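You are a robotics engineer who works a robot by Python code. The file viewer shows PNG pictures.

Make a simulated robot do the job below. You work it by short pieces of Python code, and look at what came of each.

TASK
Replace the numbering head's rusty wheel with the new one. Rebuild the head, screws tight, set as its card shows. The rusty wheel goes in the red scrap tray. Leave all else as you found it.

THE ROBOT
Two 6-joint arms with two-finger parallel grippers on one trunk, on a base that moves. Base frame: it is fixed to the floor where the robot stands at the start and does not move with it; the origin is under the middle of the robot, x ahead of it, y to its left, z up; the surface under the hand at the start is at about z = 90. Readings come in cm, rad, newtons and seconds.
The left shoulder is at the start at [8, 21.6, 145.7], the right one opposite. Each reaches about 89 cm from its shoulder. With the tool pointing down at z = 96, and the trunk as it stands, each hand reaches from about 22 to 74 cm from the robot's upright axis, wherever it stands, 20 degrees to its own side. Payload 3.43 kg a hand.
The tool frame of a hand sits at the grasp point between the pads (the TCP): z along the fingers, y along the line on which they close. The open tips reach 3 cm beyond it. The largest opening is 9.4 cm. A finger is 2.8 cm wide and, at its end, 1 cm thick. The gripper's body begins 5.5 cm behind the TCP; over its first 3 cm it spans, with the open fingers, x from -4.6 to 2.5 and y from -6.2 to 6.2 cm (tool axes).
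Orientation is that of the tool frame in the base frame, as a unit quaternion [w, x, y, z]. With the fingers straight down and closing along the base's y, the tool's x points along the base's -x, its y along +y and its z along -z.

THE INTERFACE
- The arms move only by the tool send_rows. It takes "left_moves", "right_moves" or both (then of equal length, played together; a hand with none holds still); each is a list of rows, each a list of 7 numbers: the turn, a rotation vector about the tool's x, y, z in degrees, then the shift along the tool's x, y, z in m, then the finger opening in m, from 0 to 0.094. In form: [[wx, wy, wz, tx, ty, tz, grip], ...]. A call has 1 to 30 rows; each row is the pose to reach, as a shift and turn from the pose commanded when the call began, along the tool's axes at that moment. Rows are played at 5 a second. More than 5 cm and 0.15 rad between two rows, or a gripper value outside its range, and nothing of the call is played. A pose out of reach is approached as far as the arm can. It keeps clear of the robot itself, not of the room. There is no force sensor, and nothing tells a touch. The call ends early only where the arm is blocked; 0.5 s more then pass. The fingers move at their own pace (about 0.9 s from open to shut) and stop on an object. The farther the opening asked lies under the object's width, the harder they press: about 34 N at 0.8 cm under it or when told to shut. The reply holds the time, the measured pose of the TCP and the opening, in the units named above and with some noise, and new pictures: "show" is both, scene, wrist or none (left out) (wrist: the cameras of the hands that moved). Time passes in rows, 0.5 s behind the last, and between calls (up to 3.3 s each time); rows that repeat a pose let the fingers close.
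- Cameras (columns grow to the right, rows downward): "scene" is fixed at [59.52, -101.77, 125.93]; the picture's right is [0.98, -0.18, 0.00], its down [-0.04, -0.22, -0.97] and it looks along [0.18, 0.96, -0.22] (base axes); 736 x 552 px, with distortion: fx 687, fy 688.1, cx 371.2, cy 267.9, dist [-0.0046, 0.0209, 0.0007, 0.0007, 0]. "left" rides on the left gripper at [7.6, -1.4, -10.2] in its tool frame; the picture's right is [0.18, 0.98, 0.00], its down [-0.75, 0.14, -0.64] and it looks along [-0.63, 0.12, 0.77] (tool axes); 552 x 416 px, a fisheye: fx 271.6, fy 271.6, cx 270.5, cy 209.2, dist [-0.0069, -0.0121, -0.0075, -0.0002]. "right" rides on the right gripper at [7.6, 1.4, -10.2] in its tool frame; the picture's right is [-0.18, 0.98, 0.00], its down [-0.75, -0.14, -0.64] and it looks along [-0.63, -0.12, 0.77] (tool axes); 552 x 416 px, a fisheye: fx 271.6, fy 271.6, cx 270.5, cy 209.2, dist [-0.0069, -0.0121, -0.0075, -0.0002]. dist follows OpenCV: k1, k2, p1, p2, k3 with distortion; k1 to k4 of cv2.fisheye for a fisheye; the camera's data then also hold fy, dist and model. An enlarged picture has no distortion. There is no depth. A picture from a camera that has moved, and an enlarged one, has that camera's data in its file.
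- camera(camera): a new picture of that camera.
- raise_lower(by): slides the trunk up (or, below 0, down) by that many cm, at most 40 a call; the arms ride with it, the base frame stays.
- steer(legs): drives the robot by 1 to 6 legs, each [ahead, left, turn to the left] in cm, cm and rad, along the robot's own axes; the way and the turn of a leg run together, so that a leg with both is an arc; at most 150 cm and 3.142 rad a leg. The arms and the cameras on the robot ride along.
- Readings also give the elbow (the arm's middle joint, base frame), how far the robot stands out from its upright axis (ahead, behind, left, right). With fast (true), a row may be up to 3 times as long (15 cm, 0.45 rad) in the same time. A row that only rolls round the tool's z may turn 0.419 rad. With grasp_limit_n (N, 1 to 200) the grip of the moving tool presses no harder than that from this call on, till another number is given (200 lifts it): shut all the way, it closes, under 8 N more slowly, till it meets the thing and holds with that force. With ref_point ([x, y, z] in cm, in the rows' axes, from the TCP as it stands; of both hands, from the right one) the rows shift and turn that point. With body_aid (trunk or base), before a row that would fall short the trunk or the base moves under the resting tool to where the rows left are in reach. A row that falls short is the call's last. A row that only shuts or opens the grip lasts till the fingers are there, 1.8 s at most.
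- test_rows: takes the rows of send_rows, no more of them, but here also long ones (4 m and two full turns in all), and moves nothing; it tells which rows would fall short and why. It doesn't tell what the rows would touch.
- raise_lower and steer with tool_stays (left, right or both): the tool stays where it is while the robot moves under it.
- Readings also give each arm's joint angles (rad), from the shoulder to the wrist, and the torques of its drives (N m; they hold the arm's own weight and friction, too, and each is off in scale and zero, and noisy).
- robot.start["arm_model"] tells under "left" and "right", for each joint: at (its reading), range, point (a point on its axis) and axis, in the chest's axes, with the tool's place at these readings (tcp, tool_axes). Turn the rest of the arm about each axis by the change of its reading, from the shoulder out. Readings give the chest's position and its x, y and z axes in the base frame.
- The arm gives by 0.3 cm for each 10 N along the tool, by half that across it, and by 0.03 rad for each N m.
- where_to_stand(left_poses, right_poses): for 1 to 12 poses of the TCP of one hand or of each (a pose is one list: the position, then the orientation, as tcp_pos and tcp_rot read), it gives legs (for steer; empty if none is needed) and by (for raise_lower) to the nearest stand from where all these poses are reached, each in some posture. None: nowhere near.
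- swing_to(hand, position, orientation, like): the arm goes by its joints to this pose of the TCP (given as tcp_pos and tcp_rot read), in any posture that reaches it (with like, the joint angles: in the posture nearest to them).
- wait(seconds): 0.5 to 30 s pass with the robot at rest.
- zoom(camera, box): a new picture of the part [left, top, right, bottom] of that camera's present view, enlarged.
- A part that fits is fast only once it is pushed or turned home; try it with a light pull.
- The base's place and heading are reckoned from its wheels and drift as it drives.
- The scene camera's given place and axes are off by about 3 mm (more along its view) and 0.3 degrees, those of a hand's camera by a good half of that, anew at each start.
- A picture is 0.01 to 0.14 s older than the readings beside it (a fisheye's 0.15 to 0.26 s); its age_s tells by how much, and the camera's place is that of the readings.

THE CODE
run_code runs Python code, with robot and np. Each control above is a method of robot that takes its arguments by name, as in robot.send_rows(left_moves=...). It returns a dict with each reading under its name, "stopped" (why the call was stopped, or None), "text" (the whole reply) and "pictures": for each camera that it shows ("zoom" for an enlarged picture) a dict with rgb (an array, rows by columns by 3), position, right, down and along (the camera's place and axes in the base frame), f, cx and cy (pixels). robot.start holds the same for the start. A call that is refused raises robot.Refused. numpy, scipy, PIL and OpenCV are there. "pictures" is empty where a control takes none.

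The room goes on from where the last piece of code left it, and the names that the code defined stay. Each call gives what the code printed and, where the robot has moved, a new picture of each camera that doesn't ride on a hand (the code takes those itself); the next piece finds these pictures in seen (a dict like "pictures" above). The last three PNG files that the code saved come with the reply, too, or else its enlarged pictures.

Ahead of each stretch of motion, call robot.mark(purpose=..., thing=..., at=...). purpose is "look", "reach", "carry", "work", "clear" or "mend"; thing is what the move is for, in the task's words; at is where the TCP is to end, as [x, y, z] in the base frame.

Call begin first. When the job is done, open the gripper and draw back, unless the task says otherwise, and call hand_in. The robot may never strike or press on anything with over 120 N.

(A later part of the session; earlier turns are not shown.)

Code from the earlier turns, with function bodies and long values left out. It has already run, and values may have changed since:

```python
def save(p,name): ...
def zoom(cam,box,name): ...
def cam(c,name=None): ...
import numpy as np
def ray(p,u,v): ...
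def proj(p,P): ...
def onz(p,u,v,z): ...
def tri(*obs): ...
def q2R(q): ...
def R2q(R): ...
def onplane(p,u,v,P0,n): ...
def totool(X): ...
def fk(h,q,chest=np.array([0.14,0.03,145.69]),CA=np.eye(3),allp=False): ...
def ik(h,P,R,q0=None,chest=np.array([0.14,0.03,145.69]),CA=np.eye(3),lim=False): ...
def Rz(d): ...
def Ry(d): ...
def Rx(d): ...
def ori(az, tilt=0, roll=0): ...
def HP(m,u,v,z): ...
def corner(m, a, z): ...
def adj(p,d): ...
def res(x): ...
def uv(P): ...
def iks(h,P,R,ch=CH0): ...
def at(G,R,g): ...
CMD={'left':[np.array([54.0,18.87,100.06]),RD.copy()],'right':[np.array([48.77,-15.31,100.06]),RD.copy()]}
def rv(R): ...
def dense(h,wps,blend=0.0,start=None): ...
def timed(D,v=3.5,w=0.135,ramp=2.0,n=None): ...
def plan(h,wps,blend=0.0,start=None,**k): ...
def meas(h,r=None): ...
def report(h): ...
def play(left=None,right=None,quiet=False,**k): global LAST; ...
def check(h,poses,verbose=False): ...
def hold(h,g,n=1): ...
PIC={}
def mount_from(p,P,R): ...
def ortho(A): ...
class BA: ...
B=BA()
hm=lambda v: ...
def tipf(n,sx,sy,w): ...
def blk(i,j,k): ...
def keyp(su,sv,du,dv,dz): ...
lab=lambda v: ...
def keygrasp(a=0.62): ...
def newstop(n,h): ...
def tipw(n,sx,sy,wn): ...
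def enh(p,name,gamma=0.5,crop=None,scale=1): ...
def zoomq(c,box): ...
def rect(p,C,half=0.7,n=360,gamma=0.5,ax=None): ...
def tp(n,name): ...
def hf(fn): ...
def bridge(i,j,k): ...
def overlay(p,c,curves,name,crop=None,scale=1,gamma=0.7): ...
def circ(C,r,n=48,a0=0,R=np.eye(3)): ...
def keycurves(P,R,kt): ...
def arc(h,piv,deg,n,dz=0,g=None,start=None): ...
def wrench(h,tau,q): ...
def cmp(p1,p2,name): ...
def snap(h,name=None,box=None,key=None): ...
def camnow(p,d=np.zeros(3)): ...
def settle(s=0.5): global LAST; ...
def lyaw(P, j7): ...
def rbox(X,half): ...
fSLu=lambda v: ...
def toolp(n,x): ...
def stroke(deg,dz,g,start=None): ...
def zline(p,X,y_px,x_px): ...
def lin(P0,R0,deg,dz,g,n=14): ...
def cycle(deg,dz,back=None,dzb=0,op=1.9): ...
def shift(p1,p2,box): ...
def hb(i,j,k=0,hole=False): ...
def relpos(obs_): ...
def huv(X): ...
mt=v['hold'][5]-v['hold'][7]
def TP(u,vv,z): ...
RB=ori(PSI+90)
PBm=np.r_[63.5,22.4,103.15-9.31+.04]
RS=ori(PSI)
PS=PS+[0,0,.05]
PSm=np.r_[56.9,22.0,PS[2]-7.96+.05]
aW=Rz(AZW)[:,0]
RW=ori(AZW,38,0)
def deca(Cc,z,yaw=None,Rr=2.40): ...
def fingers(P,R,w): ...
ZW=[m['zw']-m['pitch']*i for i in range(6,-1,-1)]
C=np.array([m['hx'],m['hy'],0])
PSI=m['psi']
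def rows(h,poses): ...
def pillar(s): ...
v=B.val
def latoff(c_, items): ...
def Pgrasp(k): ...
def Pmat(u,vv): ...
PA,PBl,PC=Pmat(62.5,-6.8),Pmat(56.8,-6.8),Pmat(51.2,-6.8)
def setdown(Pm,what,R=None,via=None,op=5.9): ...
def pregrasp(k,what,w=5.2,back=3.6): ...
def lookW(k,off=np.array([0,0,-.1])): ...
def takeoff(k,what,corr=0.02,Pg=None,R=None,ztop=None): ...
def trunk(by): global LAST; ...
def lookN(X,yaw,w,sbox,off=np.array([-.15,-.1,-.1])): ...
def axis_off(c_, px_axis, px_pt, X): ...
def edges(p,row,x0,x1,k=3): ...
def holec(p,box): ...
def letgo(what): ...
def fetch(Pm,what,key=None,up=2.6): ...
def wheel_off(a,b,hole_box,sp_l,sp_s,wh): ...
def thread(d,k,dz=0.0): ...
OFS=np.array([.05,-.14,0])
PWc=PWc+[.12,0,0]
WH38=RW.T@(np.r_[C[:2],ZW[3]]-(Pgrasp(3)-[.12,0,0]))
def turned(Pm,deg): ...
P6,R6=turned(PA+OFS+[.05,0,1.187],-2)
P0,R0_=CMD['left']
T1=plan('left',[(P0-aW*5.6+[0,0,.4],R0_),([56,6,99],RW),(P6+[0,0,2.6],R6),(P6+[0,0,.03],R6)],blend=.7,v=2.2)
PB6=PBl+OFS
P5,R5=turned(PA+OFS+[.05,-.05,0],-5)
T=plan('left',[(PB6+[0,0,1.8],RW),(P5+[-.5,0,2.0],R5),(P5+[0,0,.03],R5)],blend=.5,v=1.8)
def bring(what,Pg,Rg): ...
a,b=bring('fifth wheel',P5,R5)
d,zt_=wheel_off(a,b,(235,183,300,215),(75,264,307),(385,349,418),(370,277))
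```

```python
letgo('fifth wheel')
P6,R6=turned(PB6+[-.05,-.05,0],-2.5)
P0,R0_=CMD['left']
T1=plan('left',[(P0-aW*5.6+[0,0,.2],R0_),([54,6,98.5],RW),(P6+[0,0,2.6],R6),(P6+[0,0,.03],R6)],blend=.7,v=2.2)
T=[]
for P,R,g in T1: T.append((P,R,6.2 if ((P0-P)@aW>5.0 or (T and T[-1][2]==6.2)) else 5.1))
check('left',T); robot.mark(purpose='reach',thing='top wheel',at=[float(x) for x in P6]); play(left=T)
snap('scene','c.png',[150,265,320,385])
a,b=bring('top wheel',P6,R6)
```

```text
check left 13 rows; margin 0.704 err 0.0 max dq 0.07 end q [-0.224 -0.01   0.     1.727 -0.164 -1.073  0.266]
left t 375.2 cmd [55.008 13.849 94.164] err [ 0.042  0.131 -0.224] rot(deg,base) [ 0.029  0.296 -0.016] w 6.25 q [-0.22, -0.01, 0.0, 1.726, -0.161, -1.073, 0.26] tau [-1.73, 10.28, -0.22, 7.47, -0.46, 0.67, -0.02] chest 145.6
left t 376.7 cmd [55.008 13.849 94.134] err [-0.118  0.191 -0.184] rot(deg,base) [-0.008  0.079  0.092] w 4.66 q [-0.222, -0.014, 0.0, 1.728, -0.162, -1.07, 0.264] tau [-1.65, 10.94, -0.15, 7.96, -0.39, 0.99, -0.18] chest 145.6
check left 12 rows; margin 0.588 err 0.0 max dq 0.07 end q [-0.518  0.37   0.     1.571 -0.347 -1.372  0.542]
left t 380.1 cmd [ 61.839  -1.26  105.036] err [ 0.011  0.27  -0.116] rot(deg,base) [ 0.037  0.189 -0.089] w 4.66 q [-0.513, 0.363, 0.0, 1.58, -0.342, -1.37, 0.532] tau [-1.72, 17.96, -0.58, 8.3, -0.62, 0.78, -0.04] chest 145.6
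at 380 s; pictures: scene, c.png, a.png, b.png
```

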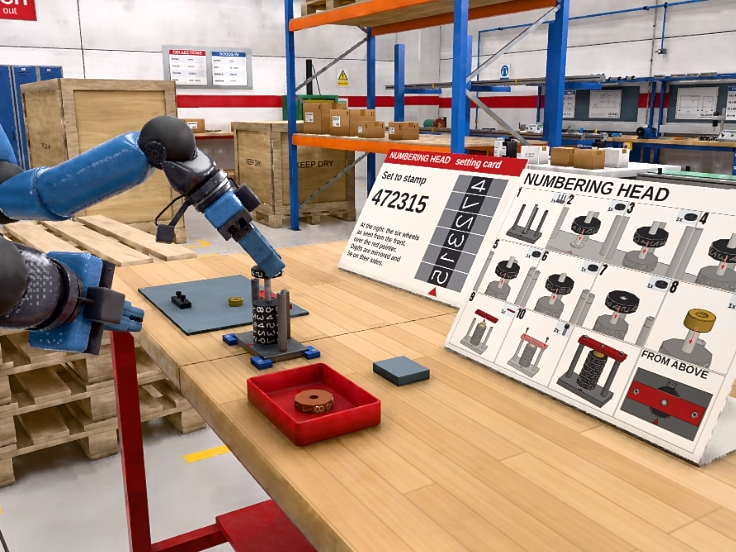

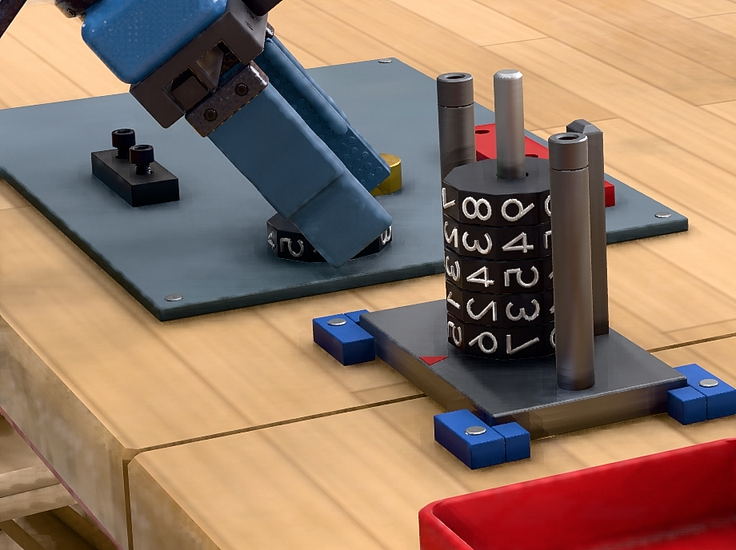

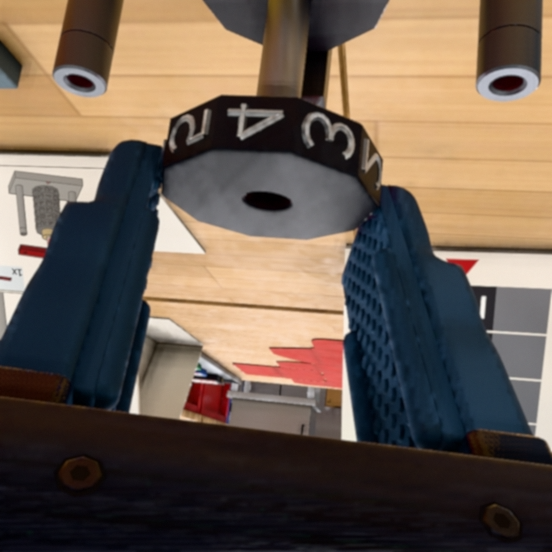

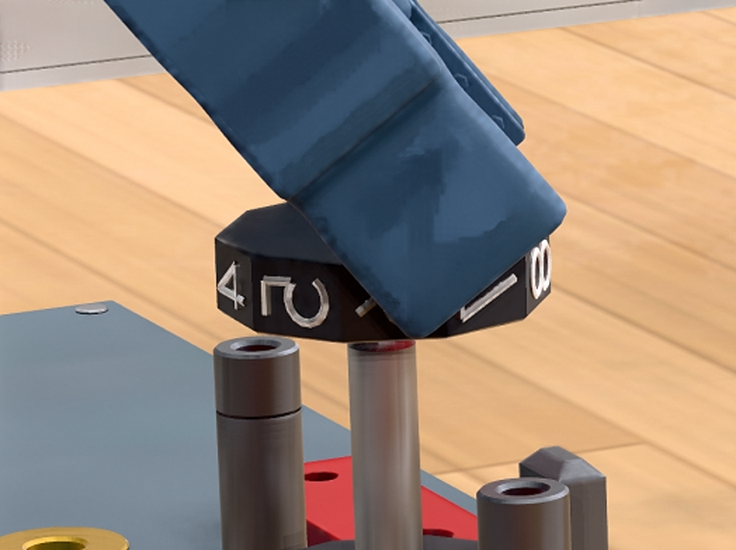

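```python
d,zt_=wheel_off(a,b,(235,186,300,217),(75,260,304),(385,349,418),(383,270))
thread(d*np.array([.8,.6]),5,dz=-.05)
```

```text
[266.886 201.024] [  8   6  49  20 735] [258.7 303.3] [348.3 416.6]
offset [0.069 0.043] top z 102.83279628269713
left t 381.7 cmd [ 61.783  -1.286 103.536] err [-0.083  0.336 -0.236] rot(deg,base) [ 0.037  0.189 -0.089] w 4.66 q [-0.515, 0.353, 0.0, 1.545, -0.346, -1.332, 0.55] tau [-1.09, 18.75, 0.63, 8.11, -0.58, 0.85, -0.09] chest 145.68
left t 382.9 cmd [ 61.783  -1.286 100.887] err [-0.073  0.136 -0.107] rot(deg,base) [ 0.011 -0.066 -0.342] w 4.66 q [-0.515, 0.339, 0.0, 1.482, -0.354, -1.258, 0.578] tau [-1.69, 16.87, -0.55, 7.62, -0.52, 0.62, -0.1] chest 145.68
at 383 s; pictures: scene, a.png, b.png
```

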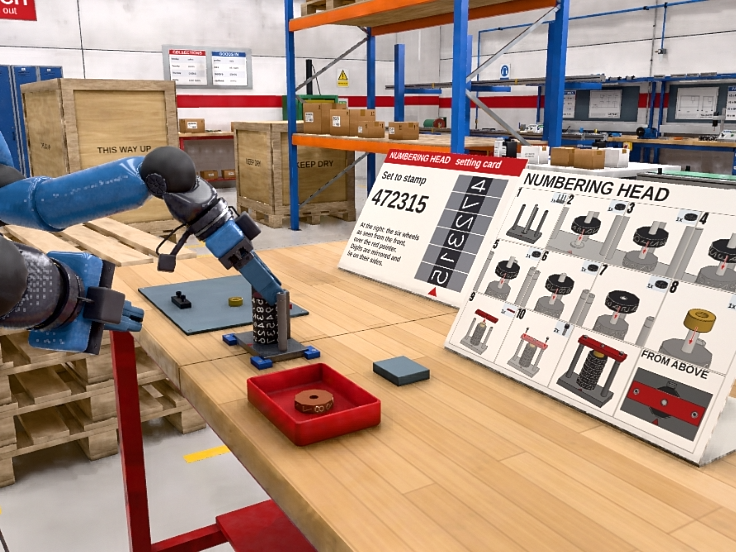

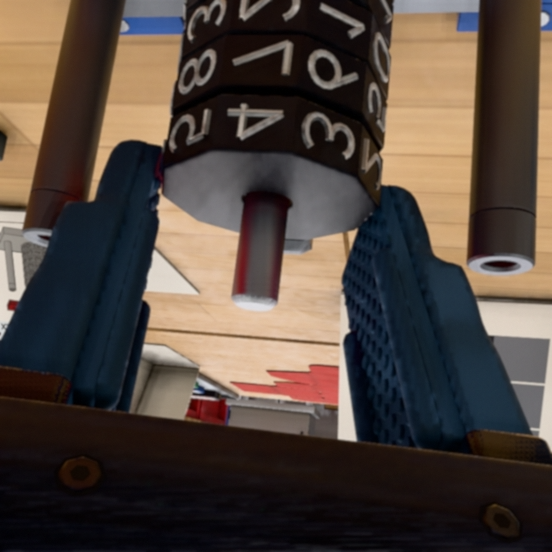

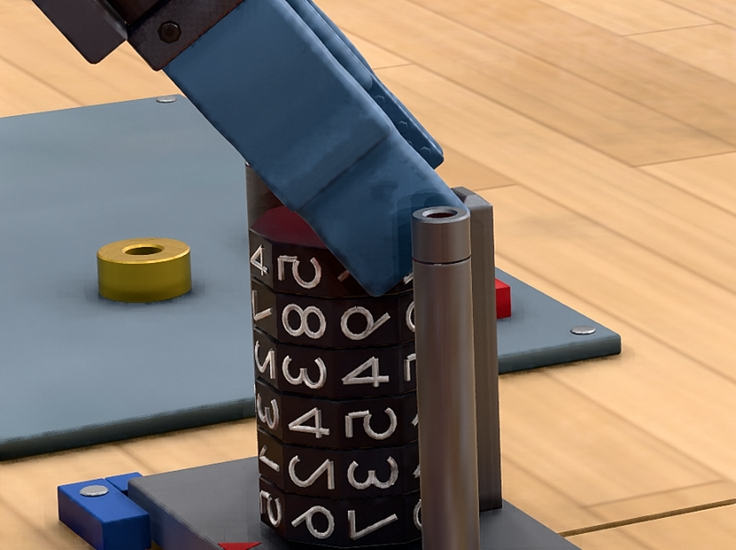

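```python
letgo('top wheel')
CMD['left'][0]=CMD['left'][0]+[-.08,.17,0]
P0,R0_=CMD['left']
T1=plan('left',[(P0-R0_[:,2]*4.6,R0_),([57.5,10,103],ori(12,18)),(PSm+[0,0,2.6],RS),(PSm+[0,0,-.03],RS)],blend=.8,v=2.4)
T=[(P,R,5.1 if i<4 else 3.9) for i,(P,R,g) in enumerate(T1)]
check('left',T); robot.mark(purpose='reach',thing='spacer',at=[float(x) for x in PSm]); play(left=T)
snap('right','c.png',rbox([62.2,-1.2,96],50))
play(left=[(CMD['left'][0],RS,0.)])
Pa=PS+[0.05,0.05,101.15+.45-98.66+.1]
T=plan('left',[(PSm+[0,0,4],RS),([60,10,105.2],RS),(Pa+[0,.3,.8],RS),(Pa,RS)],blend=.8,v=2.6)
check('left',T); robot.mark(purpose='carry',thing='spacer onto the spindle',at=[float(x) for x in PS]); play(left=T,quiet=True); settle(); report('left')
a=snap('left','a.png',[190,80,350,240]); b=snap('scene','b.png',[230,245,302,299])
```

```text
check left 16 rows; margin 0.214 err 0.0 max dq 0.09 end q [ 0.009  0.383  0.     1.335 -0.    -1.719  0.36 ]
left t 387.5 cmd [56.9  22.   93.99] err [-0.03  0.08 -0.13] rot(deg,base) [ 0.359 -0.05   0.072] w 3.86 q [0.01, 0.38, 0.0, 1.337, -0.003, -1.717, 0.36] tau [-1.46, 16.53, -0.11, 6.53, -0.29, -0.06, -0.02] chest 145.68
left t 388.4 cmd [56.9  22.   93.99] err [-0.01  0.08 -0.16] rot(deg,base) [ 0.359 -0.05   0.072] w 2.47 q [0.01, 0.382, 0.0, 1.333, -0.003, -1.716, 0.36] tau [-1.57, 16.62, -0.57, 6.88, -0.09, -0.1, -0.21] chest 145.68
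check left 14 rows; margin 0.052 err 0.0 max dq 0.07 end q [-0.396  0.734  0.     1.084  0.    -1.818  0.765]
left t 392.1 cmd [ 62.146  -1.092 104.97 ] err [-0.036 -0.028 -0.09 ] rot(deg,base) [-0.155  0.204 -0.041] w 2.47 q [-0.394, 0.73, 0.0, 1.091, 0.003, -1.82, 0.766] tau [-1.1, 22.52, -0.09, 7.21, -0.15, -0.08, -0.05] chest 145.68
at 392 s; pictures: scene, c.png, a.png, b.png
```

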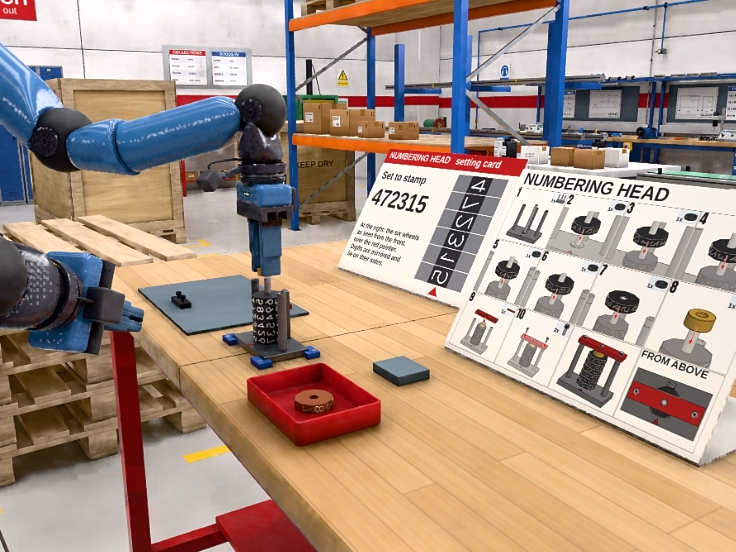

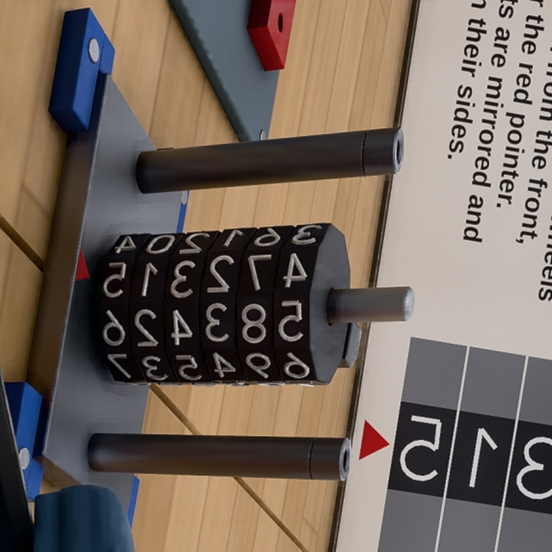

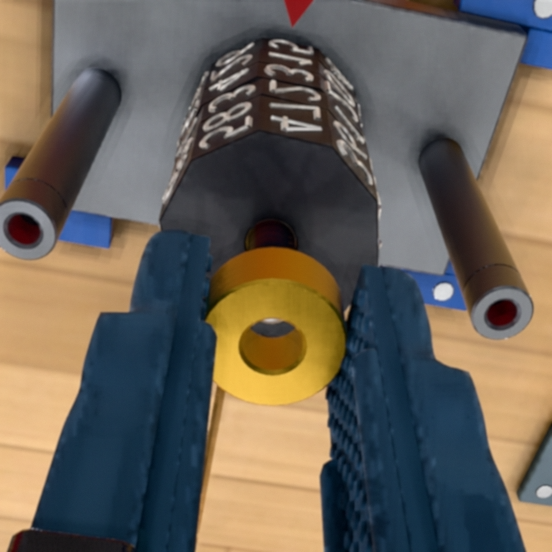

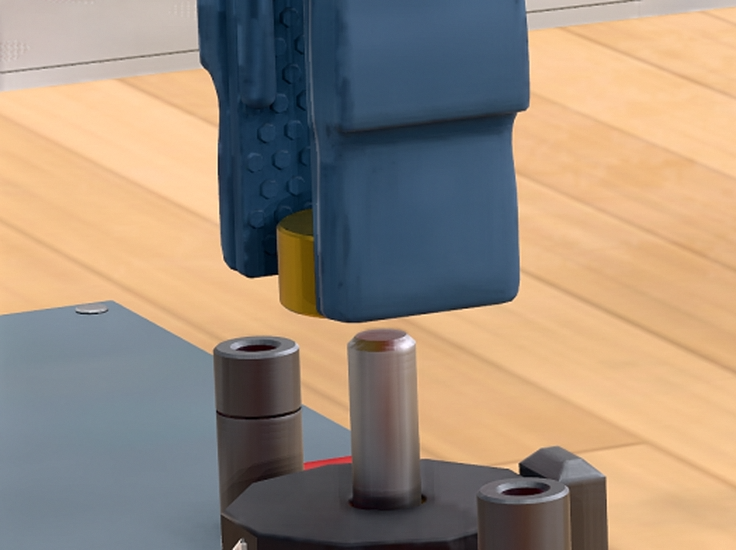

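```python
a=snap('left','a.png',[190,80,350,240])
b=snap('scene','b.png',[230,245,302,299])
c=snap('right','c.png',rbox(np.array([62.14,-1.125,101.5]),22))
print(meas('left'))
```

```text
(array([ 62.11,  -1.12, 104.88]), array([[-0.933, -0.36 , -0.004],
       [-0.36 ,  0.933, -0.003],
       [ 0.004, -0.001, -1.   ]]))
at 392 s; pictures: a.png, b.png, c.png
```

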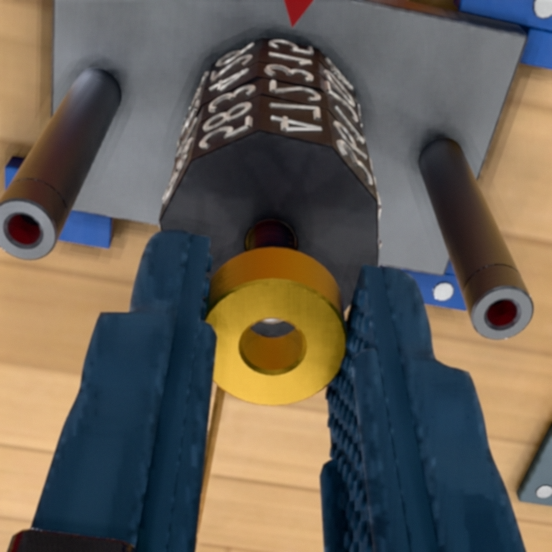

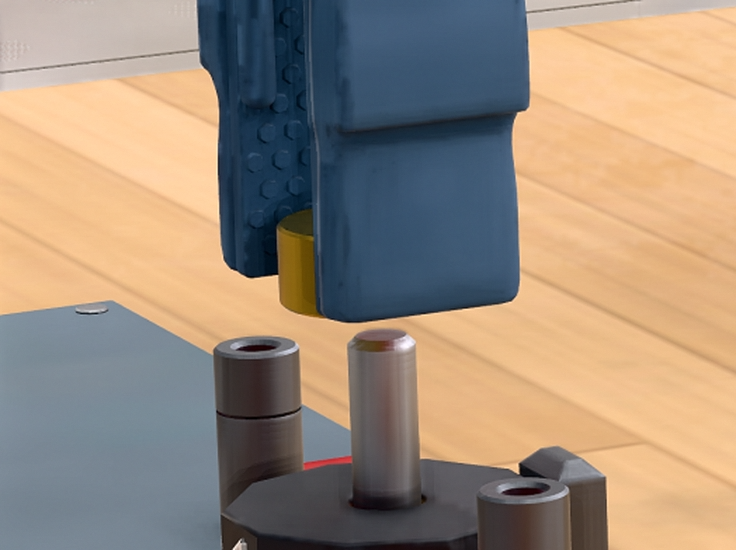

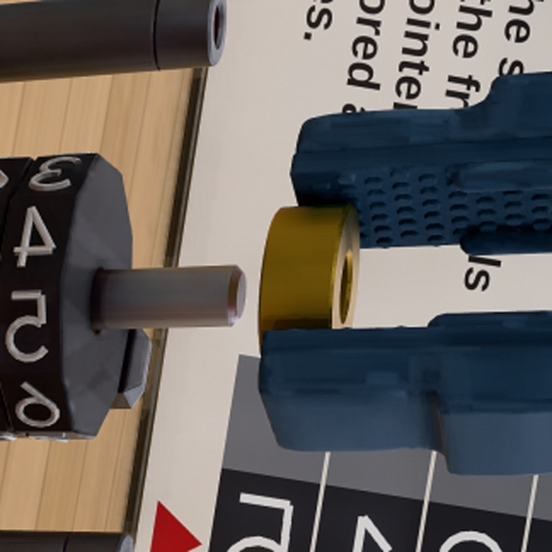

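```python
ca=camnow(a); cc_=camnow(c); cb=B.camof(v,b,'scene')
X=np.array([62.14,-1.125,102.8])
o=[axis_off(cc_,(238,296),(346,279),X), axis_off(cb,(381,338),(368,262),X), axis_off(ca,(271,232),(272,347),X)]
print(o)
A_=np.array([x[0] for x in o]); b_=np.array([x[1] for x in o]); print(np.linalg.lstsq(A_,b_,rcond=None)[0])
# triangulate hole centre and spindle top
def tri2(obs):
    A=np.zeros((3,3));bb=np.zeros(3)
    for c_,px in obs:
        o_,r_=ray(c_,*px); r_=r_/np.linalg.norm(r_); M=np.eye(3)-np.outer(r_,r_); A+=M; bb+=M@o_
    return np.linalg.solve(A,bb)
print(tri2([(cc_,(346,279)),(ca,(272,347))]), tri2([(cc_,(238,296)),(cb,(381,335))]))
```

```text
[(array([-0.719,  0.695]), 0.21719005477993392), (array([-1.   ,  0.027]), 0.14759651720419154), (array([-0.511,  0.86 ]), 0.0498629680003817)]
[-0.171  0.027]
[ 62.108  -1.008 102.935] [ 62.169  -1.106 101.173]
at 392 s; pictures: none, as the robot has not moved
```

```python
robot.mark(purpose='carry',thing='brass spacer',at=[62.26,-1.17,101.95])
P0,R0=CMD['left']
P1=P0+[0.115,-0.08,-0.3]
play(left=[(P0+(P1-P0)*t,R0,0.) for t in (.5,1.)]); settle()
a=snap('left','a.png',[190,80,350,240])
b=snap('scene','b.png',[230,245,302,299])
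c=snap('right','c.png',rbox(np.array([62.14,-1.125,101.5]),22))
print(meas('left'))
```

```text
left t 392.9 cmd [ 62.261  -1.172 104.67 ] err [-0.091  0.002 -0.13 ] rot(deg,base) [-0.155  0.204 -0.041] w 2.47 q [-0.396, 0.733, 0.0, 1.075, 0.003, -1.808, 0.766] tau [-1.83, 22.64, -0.47, 7.24, -0.12, -0.08, -0.08] chest 145.68
(array([ 62.17,  -1.18, 104.57]), array([[-0.933, -0.36 , -0.004],
       [-0.36 ,  0.933, -0.003],
       [ 0.004, -0.001, -1.   ]]))
at 393 s; pictures: scene, a.png, b.png, c.png
```

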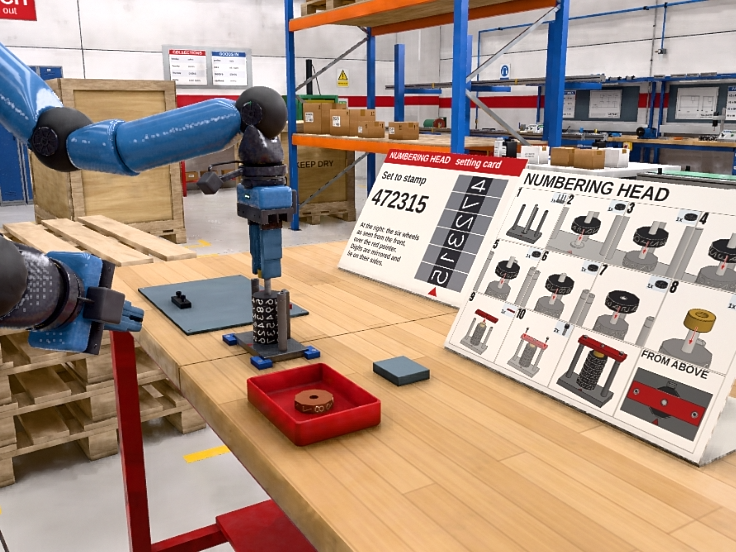

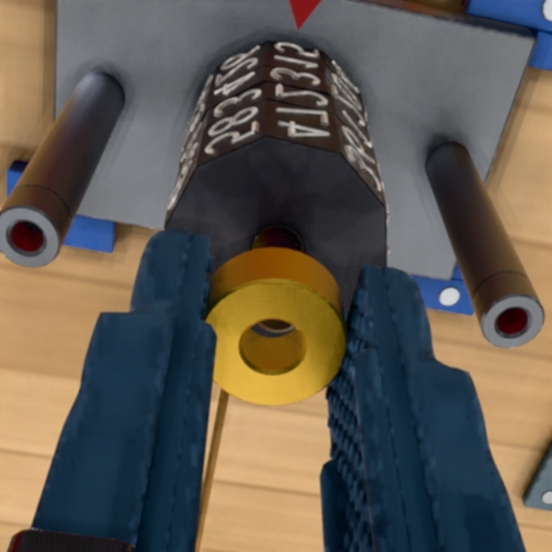

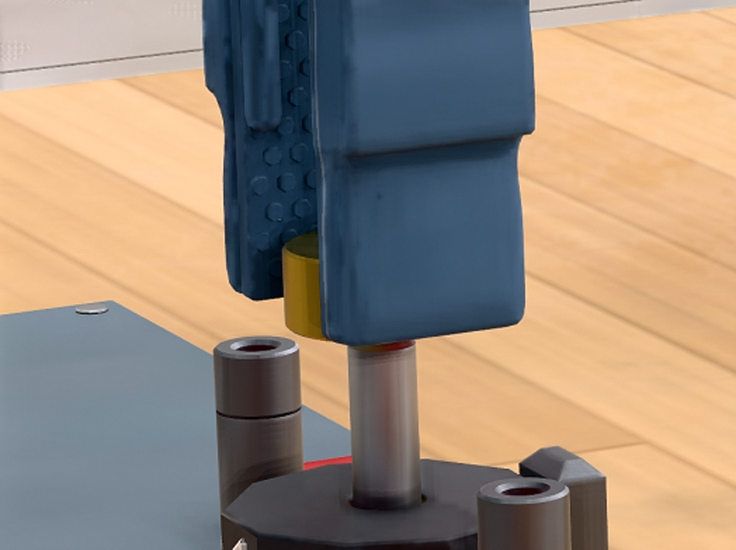

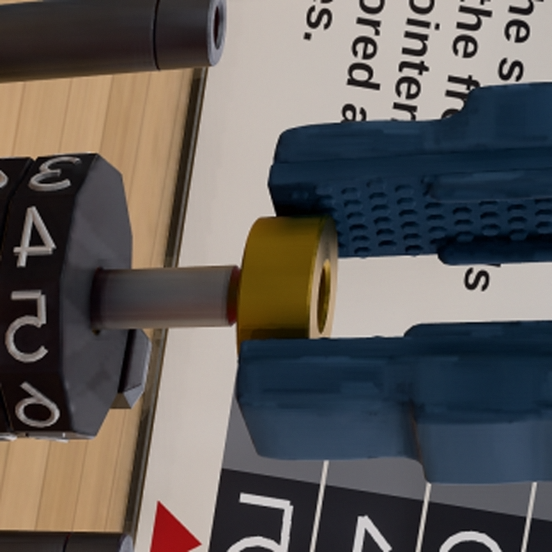

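```python
save(PIC['sp_on_s'],'a.png'); 
b2=snap('scene','b.png',[230,245,310,305])
c=snap('right','c.png',rbox(np.array([62.14,-1.125,102.0]),11))
print(PIC['sp_on_s']['f'],PIC['sp_on_s']['cx'],b2['f'],b2['cx'])
```

```text
7145.9 1473.0 6308.0 1297.6
at 393 s; pictures: a.png, b.png, c.png
```

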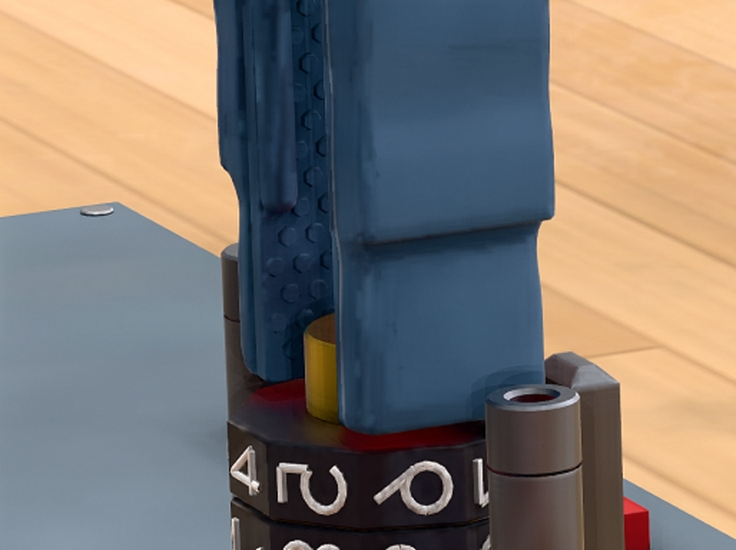

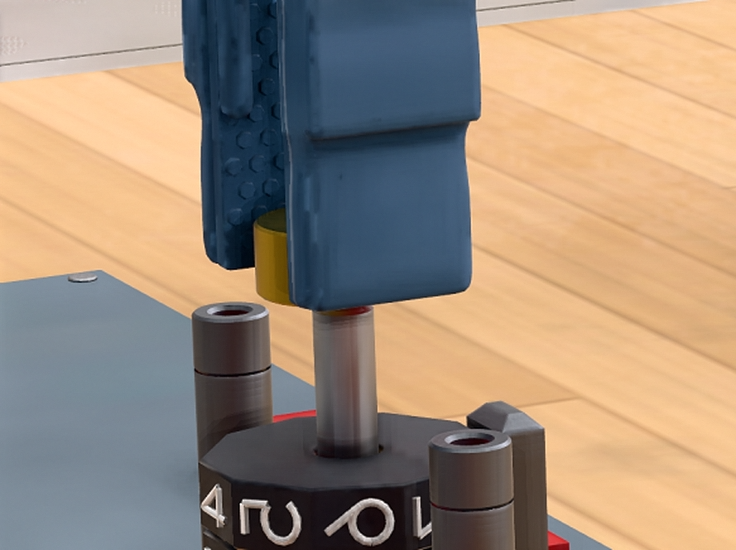

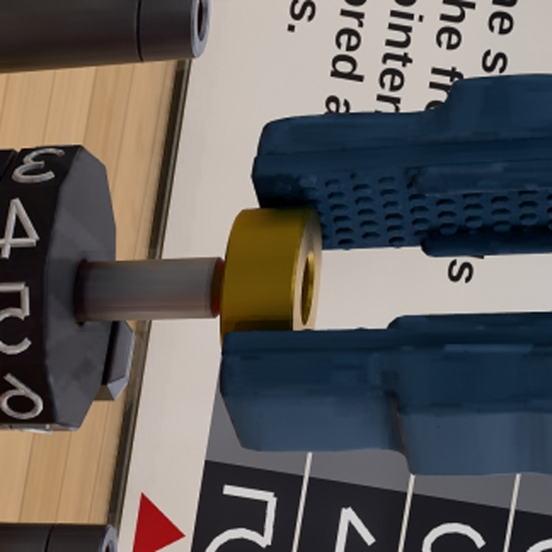

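```python
P0,R0=CMD['left']
P1=P0+[0.13,0.05,-0.05]
play(left=[(P1,R0,0.),(P1+[0,0,-0.2],R0,0.)]); settle()
a=snap('left','a.png',[190,80,350,240])
b=snap('scene','b.png',[230,245,310,305])
c=snap('right','c.png',rbox(np.array([62.14,-1.125,102.0]),11))
print(meas('left'))
```

```text
left t 394.3 cmd [ 62.391  -1.122 104.42 ] err [-0.081  0.102 -0.15 ] rot(deg,base) [-0.155  0.204 -0.041] w 2.47 q [-0.393, 0.737, 0.0, 1.063, 0.003, -1.799, 0.763] tau [-2.03, 22.54, 0.32, 6.86, -0.06, -0.12, -0.03] chest 145.68
(array([ 62.32,  -1.03, 104.28]), array([[-0.933, -0.36 , -0.004],
       [-0.36 ,  0.933, -0.003],
       [ 0.004, -0.001, -1.   ]]))
at 395 s; pictures: scene, a.png, b.png, c.png
```

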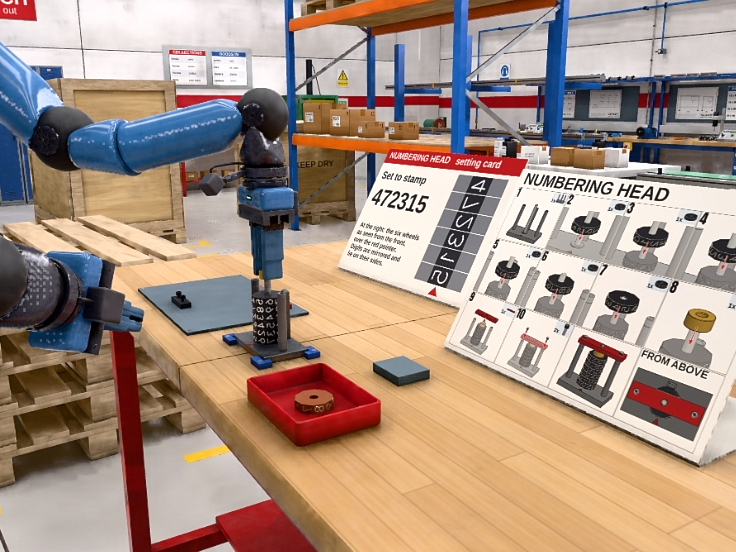

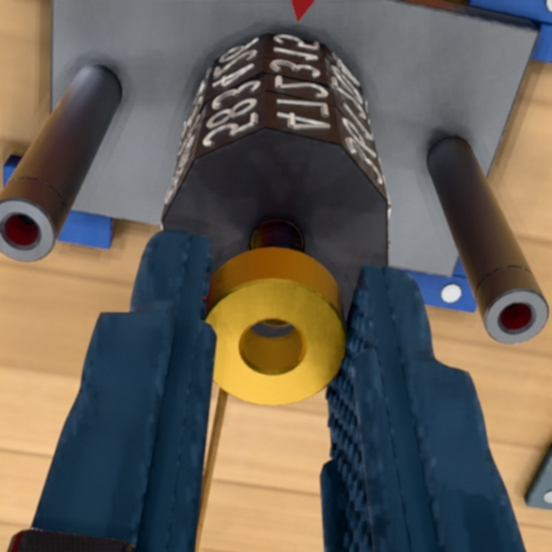

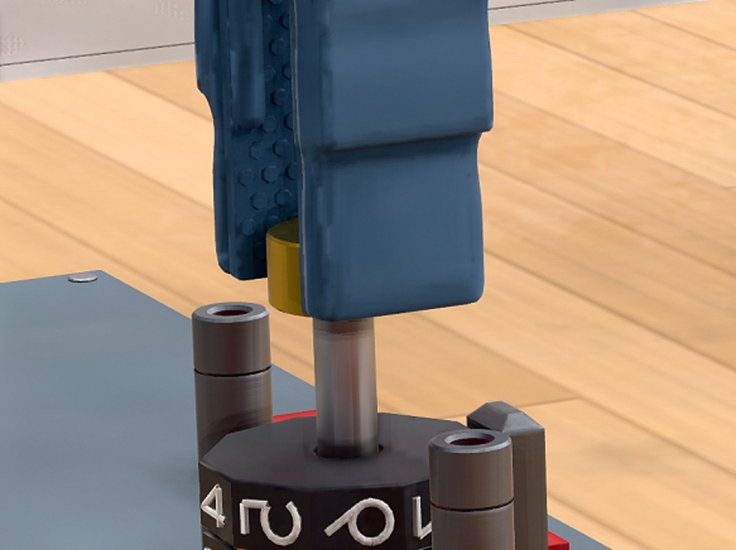

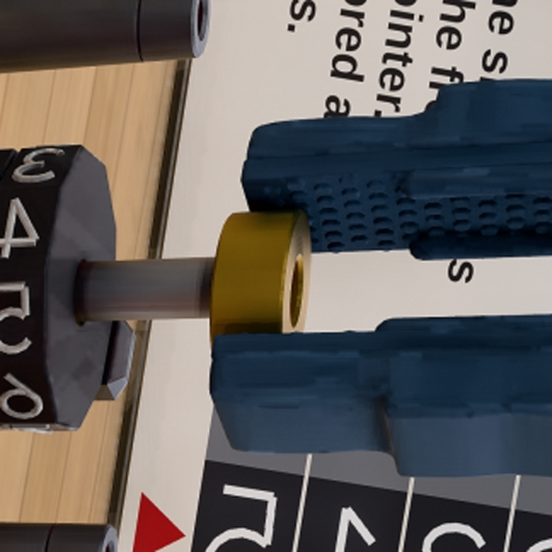

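```python
P0,R0=CMD['left']
play(left=[(P0+[-0.02,-0.02,dz],R0,0.) for dz in (-0.3,-0.7,-1.2,-1.7,-2.1,-2.38)])
a=snap('left','a.png',[190,80,350,240])
b=snap('scene','b.png',[230,245,310,305])
c=snap('right','c.png',rbox(np.array([62.14,-1.125,100.5]),11))
```

```text
left t 396.2 cmd [ 62.371  -1.142 102.04 ] err [ 0.019  0.032 -0.1  ] rot(deg,base) [0.071 0.246 0.072] w 2.47 q [-0.394, 0.733, 0.0, 0.993, 0.002, -1.731, 0.764] tau [-2.33, 22.9, 0.12, 7.67, 0.26, 0.8, -0.11] chest 145.61
at 396 s; pictures: scene, a.png, b.png, c.png
```

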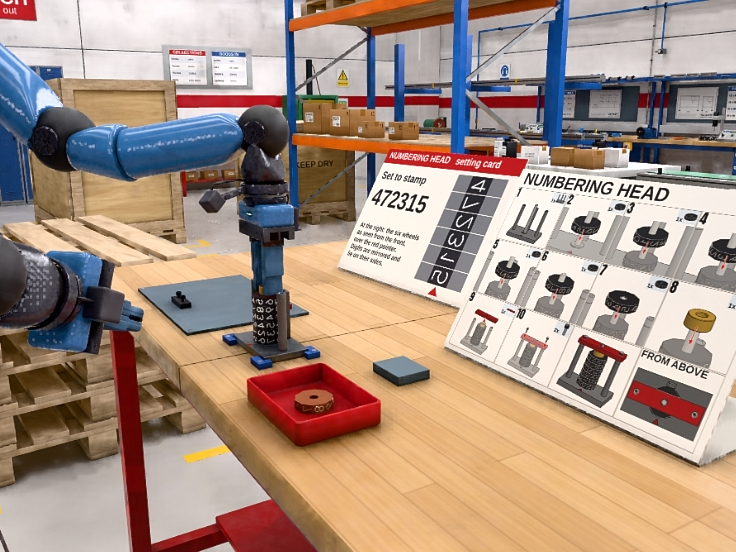

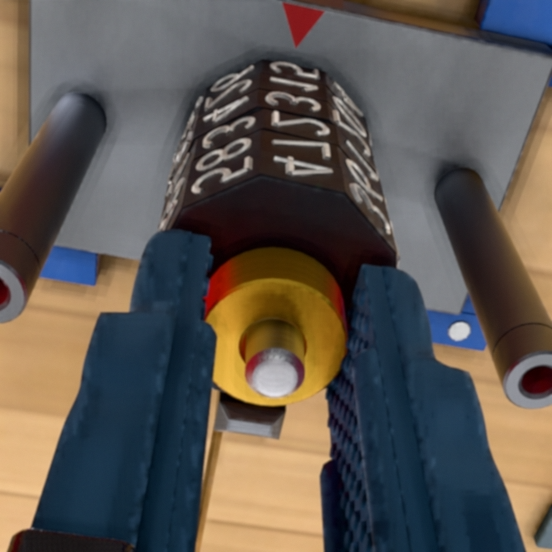

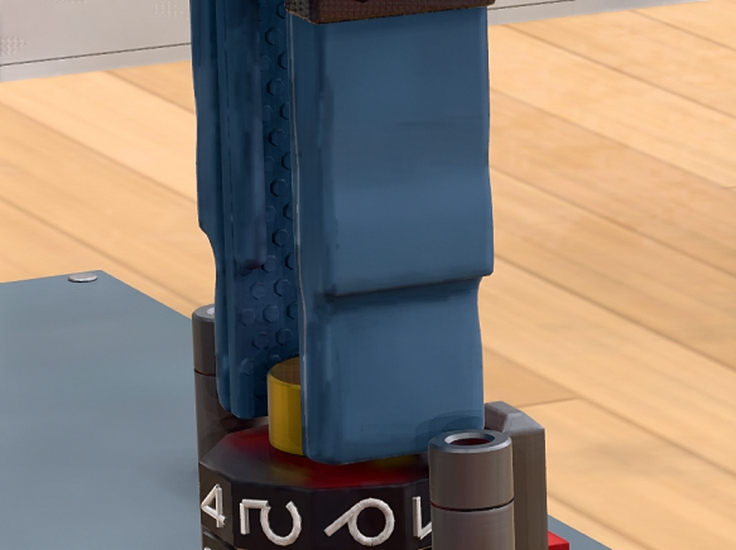

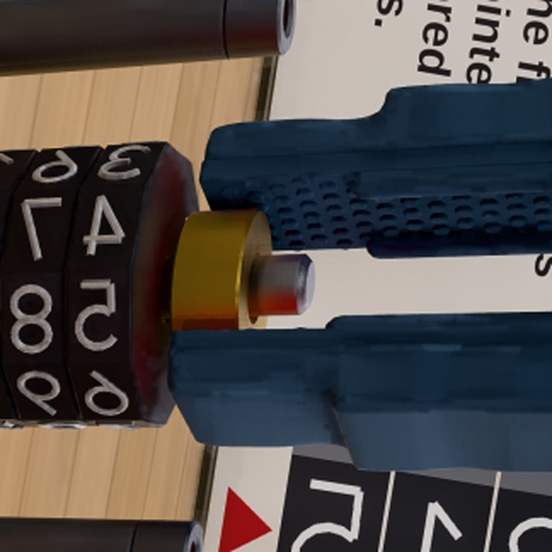

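```python
robot.mark(purpose='clear',thing='brass spacer',at=[62.37,-1.14,105])
P0,R0=CMD['left']
T0=[(P0+[-0.05,0,-0.06],R0,3.9)]
play(left=T0,quiet=True)
robot.mark(purpose='reach',thing='bridge',at=list(PBm))
T=plan('left',[(P0+[0,0,3.3],R0,3.9),(np.array([62.8,12.5,104.5]),ori(PSI+55),3.9),(PBm+[0,0,5],RB,3.9),(PBm+[0,0,1.3],RB,3.9)],blend=1.5)
print(len(T)); check('left',T)
for t in T: print(np.round(t[0],2),end=' ')
```

```text
16
check left 16 rows; margin 0.118 err 0.0 max dq 0.1 end q [ 0.015  0.605  0.     1.012 -0.    -1.617  1.924]
[ 62.33  -1.13 102.8 ] [ 62.39  -0.54 105.01] [ 62.45   1.25 105.19] [ 62.5    3.04 105.08] [ 62.56   4.83 104.97] [ 62.62   6.62 104.86] [ 62.67   8.41 104.75] [ 62.73  10.2  104.64] [ 62.79  12.01 104.45] [ 62.9   13.96 103.66] [ 63.05  16.   102.51] [ 63.19  18.04 101.35] [ 63.34  20.09 100.19] [63.48 22.05 98.41] [63.5  22.39 96.  ] [63.5  22.4  95.18]
at 397 s; pictures: scene
```

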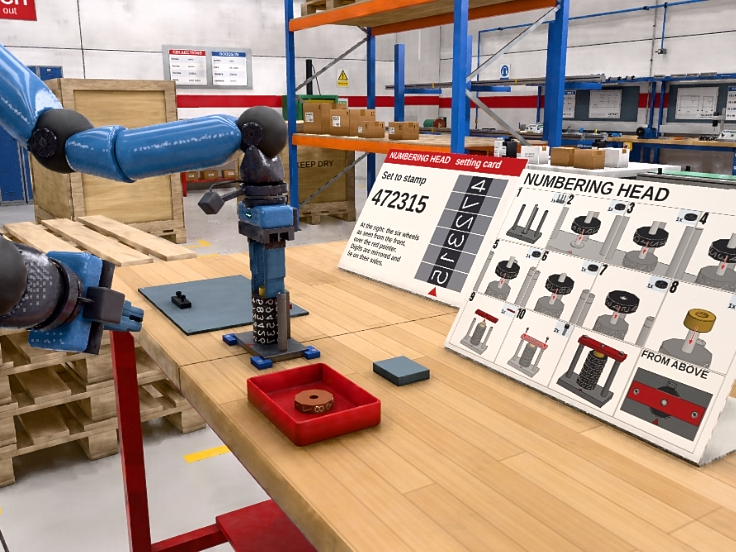

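```python
play(left=T); settle()
a=snap('left','a.png',[170,60,380,270])
save(PIC['br_mat'],'b.png')
c=snap('scene','c.png',[230,245,310,305])
```

```text
left t 400.7 cmd [63.5  22.4  95.18] err [ 0.14  0.1  -0.19] rot(deg,base) [ 0.13   0.189 -0.102] w 3.9 q [0.016, 0.607, 0.0, 1.0, -0.002, -1.611, 1.923] tau [-1.34, 20.24, -0.15, 7.34, -0.12, -0.11, -0.07] chest 145.61
at 401 s; pictures: scene, a.png, b.png, c.png
```

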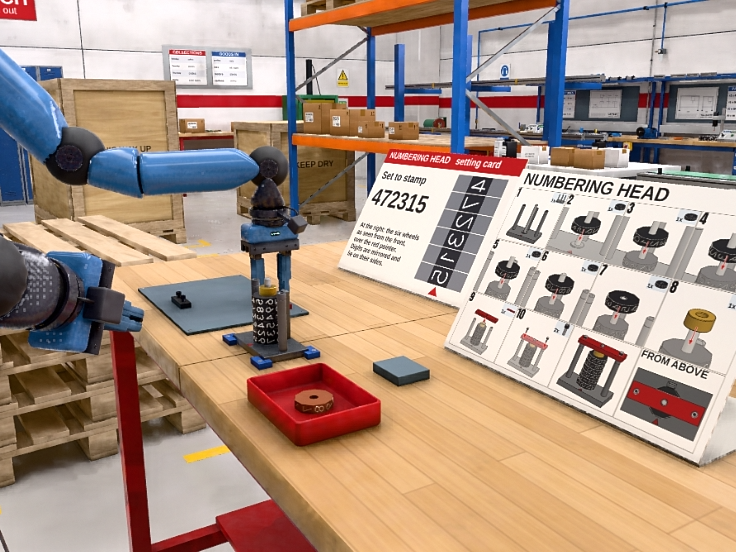

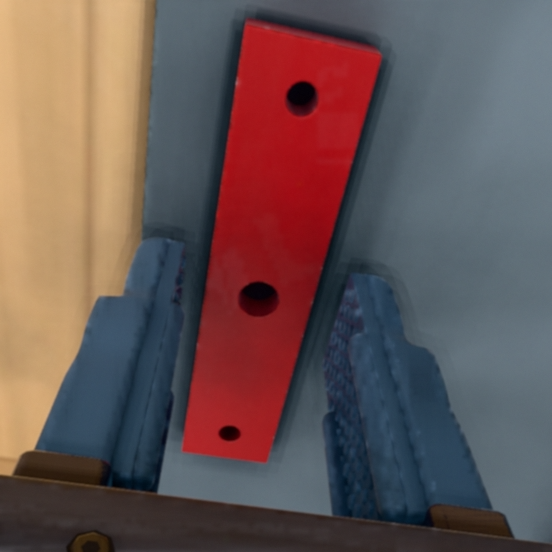

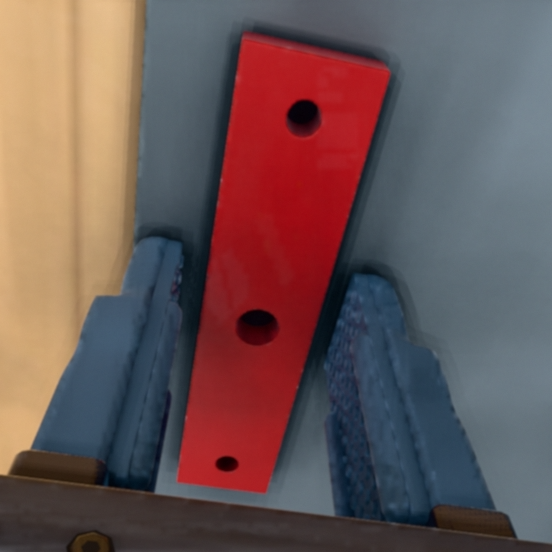

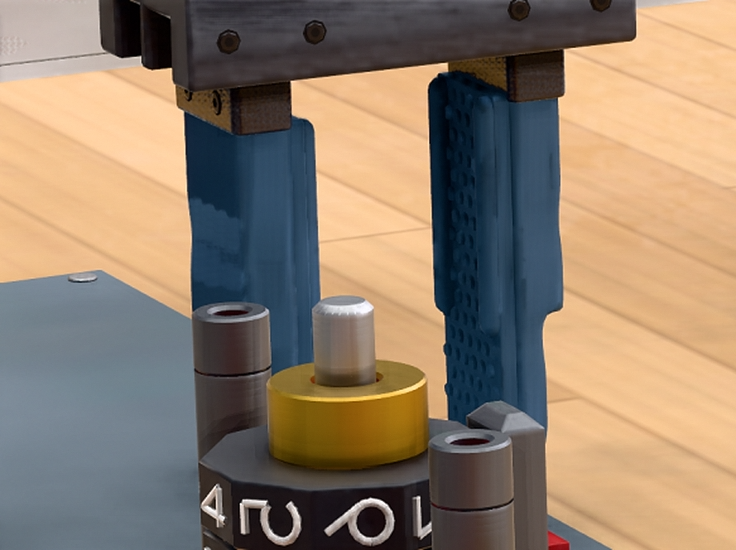

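```python
print(PIC['br_mat']['cmd'][0],PIC['br_mat']['meas'][0], a['meas'][0])
def cam_meas(p): return B.camof(B.val,p,'x',pose=(p['meas'][0],p['cmd'][1]),hand=p['hand'])
zt=mt+0.87
for p,px in ((a,[(301,98),(258,298),(229,433)]),(PIC['br_mat'],[(303,118),(257,327),(227,463)])):
    for cm in (camnow(p),cam_meas(p)):
        H=np.array([onz(cm,*q,zt) for q in px]); d=H[2]-H[0]
        print(np.round(H,2).tolist(), np.degrees(np.arctan2(d[1],d[0])), np.linalg.norm(d))
save(PIC['br_on'],'a.png'); save(PIC['br_up'],'b.png'); save(PIC['br_on_s'],'c.png')
print(PIC['br_on']['cmd'][0],PIC['br_on']['meas'][0],PIC['br_up']['cmd'][0],PIC['br_up']['meas'][0])
```

```text
[63.5  22.4  93.88] [63.57 22.38 93.68] [63.64 22.49 95.  ]
[[65.2, 17.94, 91.57], [63.44, 22.55, 91.57], [61.66, 27.19, 91.57]] 110.95805296095556 9.911389817878417
[[65.37, 18.0, 91.57], [63.63, 22.55, 91.57], [61.87, 27.13, 91.57]] 110.95805296095558 9.783035339068782
[[65.19, 18.0, 91.57], [63.41, 22.62, 91.57], [61.65, 27.21, 91.57]] 111.01387779607381 9.86922176113423
[[65.3, 17.94, 91.57], [63.55, 22.49, 91.57], [61.81, 27.01, 91.57]] 111.01387779607381 9.71255998006237
[ 62.116  -1.142 103.15 ] [ 62.4   -1.26 103.03] [ 62.116  -1.142 105.35 ] [ 62.18  -1.16 105.23]
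at 401 s; pictures: a.png, b.png, c.png
```

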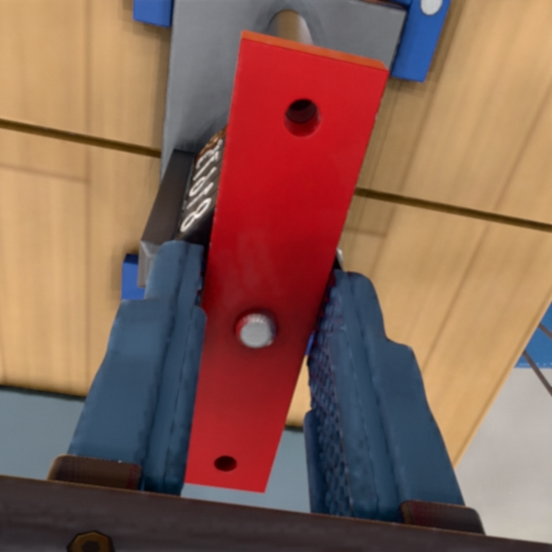

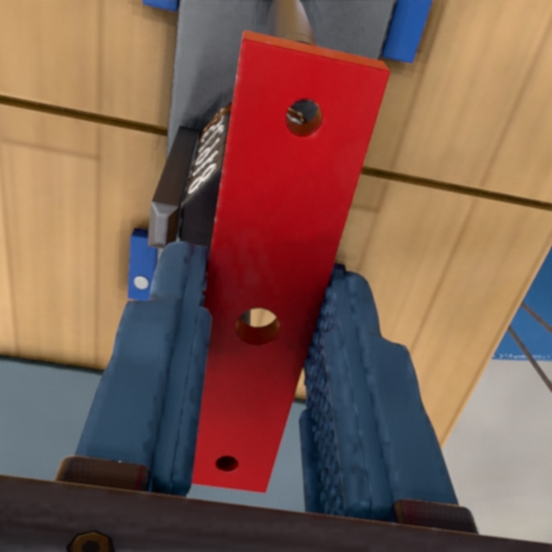

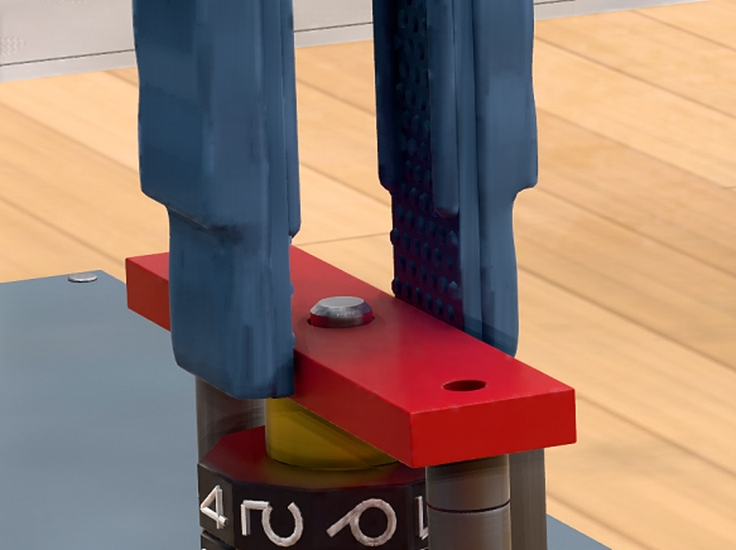

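```python
robot.mark(purpose='reach',thing='bridge',at=list(PBm))
Pg=PBm+[-0.03,-0.02,0]
play(left=[(Pg+[0,0,0.5],RB,3.9),(Pg,RB,3.9),(Pg,RB,0.)])
a=snap('left','a.png',[170,60,380,270],key='br_g2')
for q in [(303,118)]: pass
print(shift(PIC['br_up'],a,[235,20,395,150]), shift(PIC['br_up'],a,[205,440,275,485]))
```

```text
left t 402.7 cmd [63.47 22.38 93.88] err [-0.03  0.04 -0.15] rot(deg,base) [ 0.194  0.283 -0.197] w 2.77 q [0.014, 0.611, 0.0, 0.956, -0.003, -1.571, 1.923] tau [-1.48, 19.8, 0.09, 6.33, -0.11, -0.12, -0.08] chest 145.61
(array([-12.961, 108.046], dtype=float32), 0.55) (array([ 0.633, -1.036], dtype=float32), 0.87)
at 403 s; pictures: scene, a.png
```

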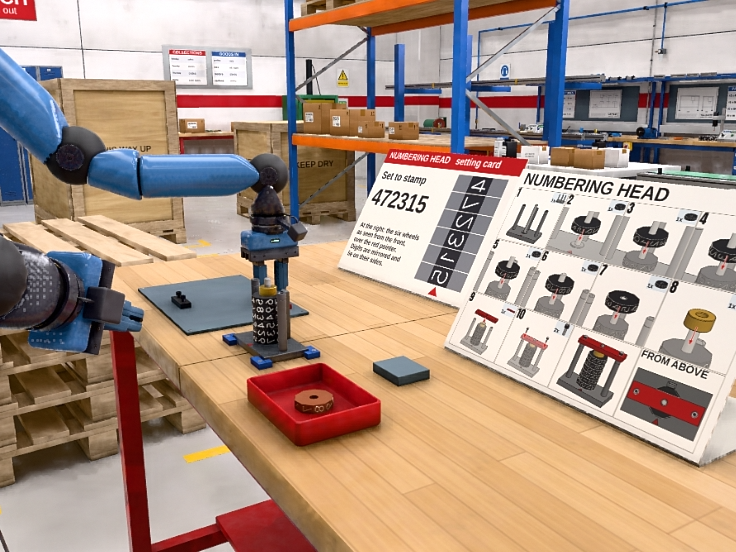

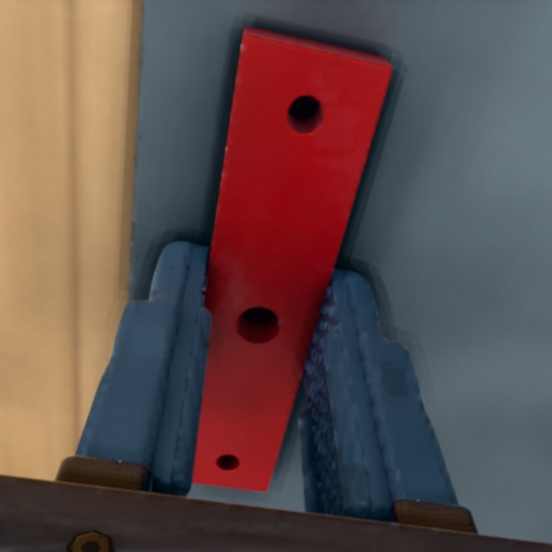

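```python
robot.mark(purpose='carry',thing='bridge',at=[62.28,-1.12,103.15])
P0,_=CMD['left']
T=plan('left',[(P0+[0,0,4],RB),(np.array([62.8,12.5,105.3]),RB),(np.array([62.28,-1.12,105.5]),RB),(np.array([62.28,-1.12,104.7]),RB)],blend=1.2)
check('left',T); print([np.round(t[0],1).tolist() for t in T])
play(left=T); settle()
a=snap('left','a.png',[170,60,380,270])
b=snap('scene','b.png',[230,245,310,305])
c=snap('right','c.png',rbox(np.array([62.14,-1.125,101.0]),40))
```

```text
check left 11 rows; margin 0.099 err 0.0 max dq 0.09 end q [-0.395  0.738  0.     1.071  0.    -1.809  2.335]
[[63.5, 22.4, 94.7], [63.5, 22.2, 97.2], [63.3, 20.1, 99.6], [63.1, 17.4, 101.6], [63.0, 14.8, 103.6], [62.8, 11.9, 105.2], [62.7, 8.6, 105.4], [62.5, 5.3, 105.4], [62.4, 2.0, 105.5], [62.3, -0.5, 105.2], [62.3, -1.1, 104.7]]
left t 405.3 cmd [ 62.28  -1.12 104.7 ] err [ 0.09 -0.22 -0.11] rot(deg,base) [ 0.194  0.284 -0.102] w 2.77 q [-0.398, 0.744, 0.0, 1.056, -0.002, -1.805, 2.335] tau [-1.19, 23.42, 0.15, 8.53, -0.05, -0.08, -0.14] chest 145.61
at 406 s; pictures: scene, a.png, b.png, c.png
```

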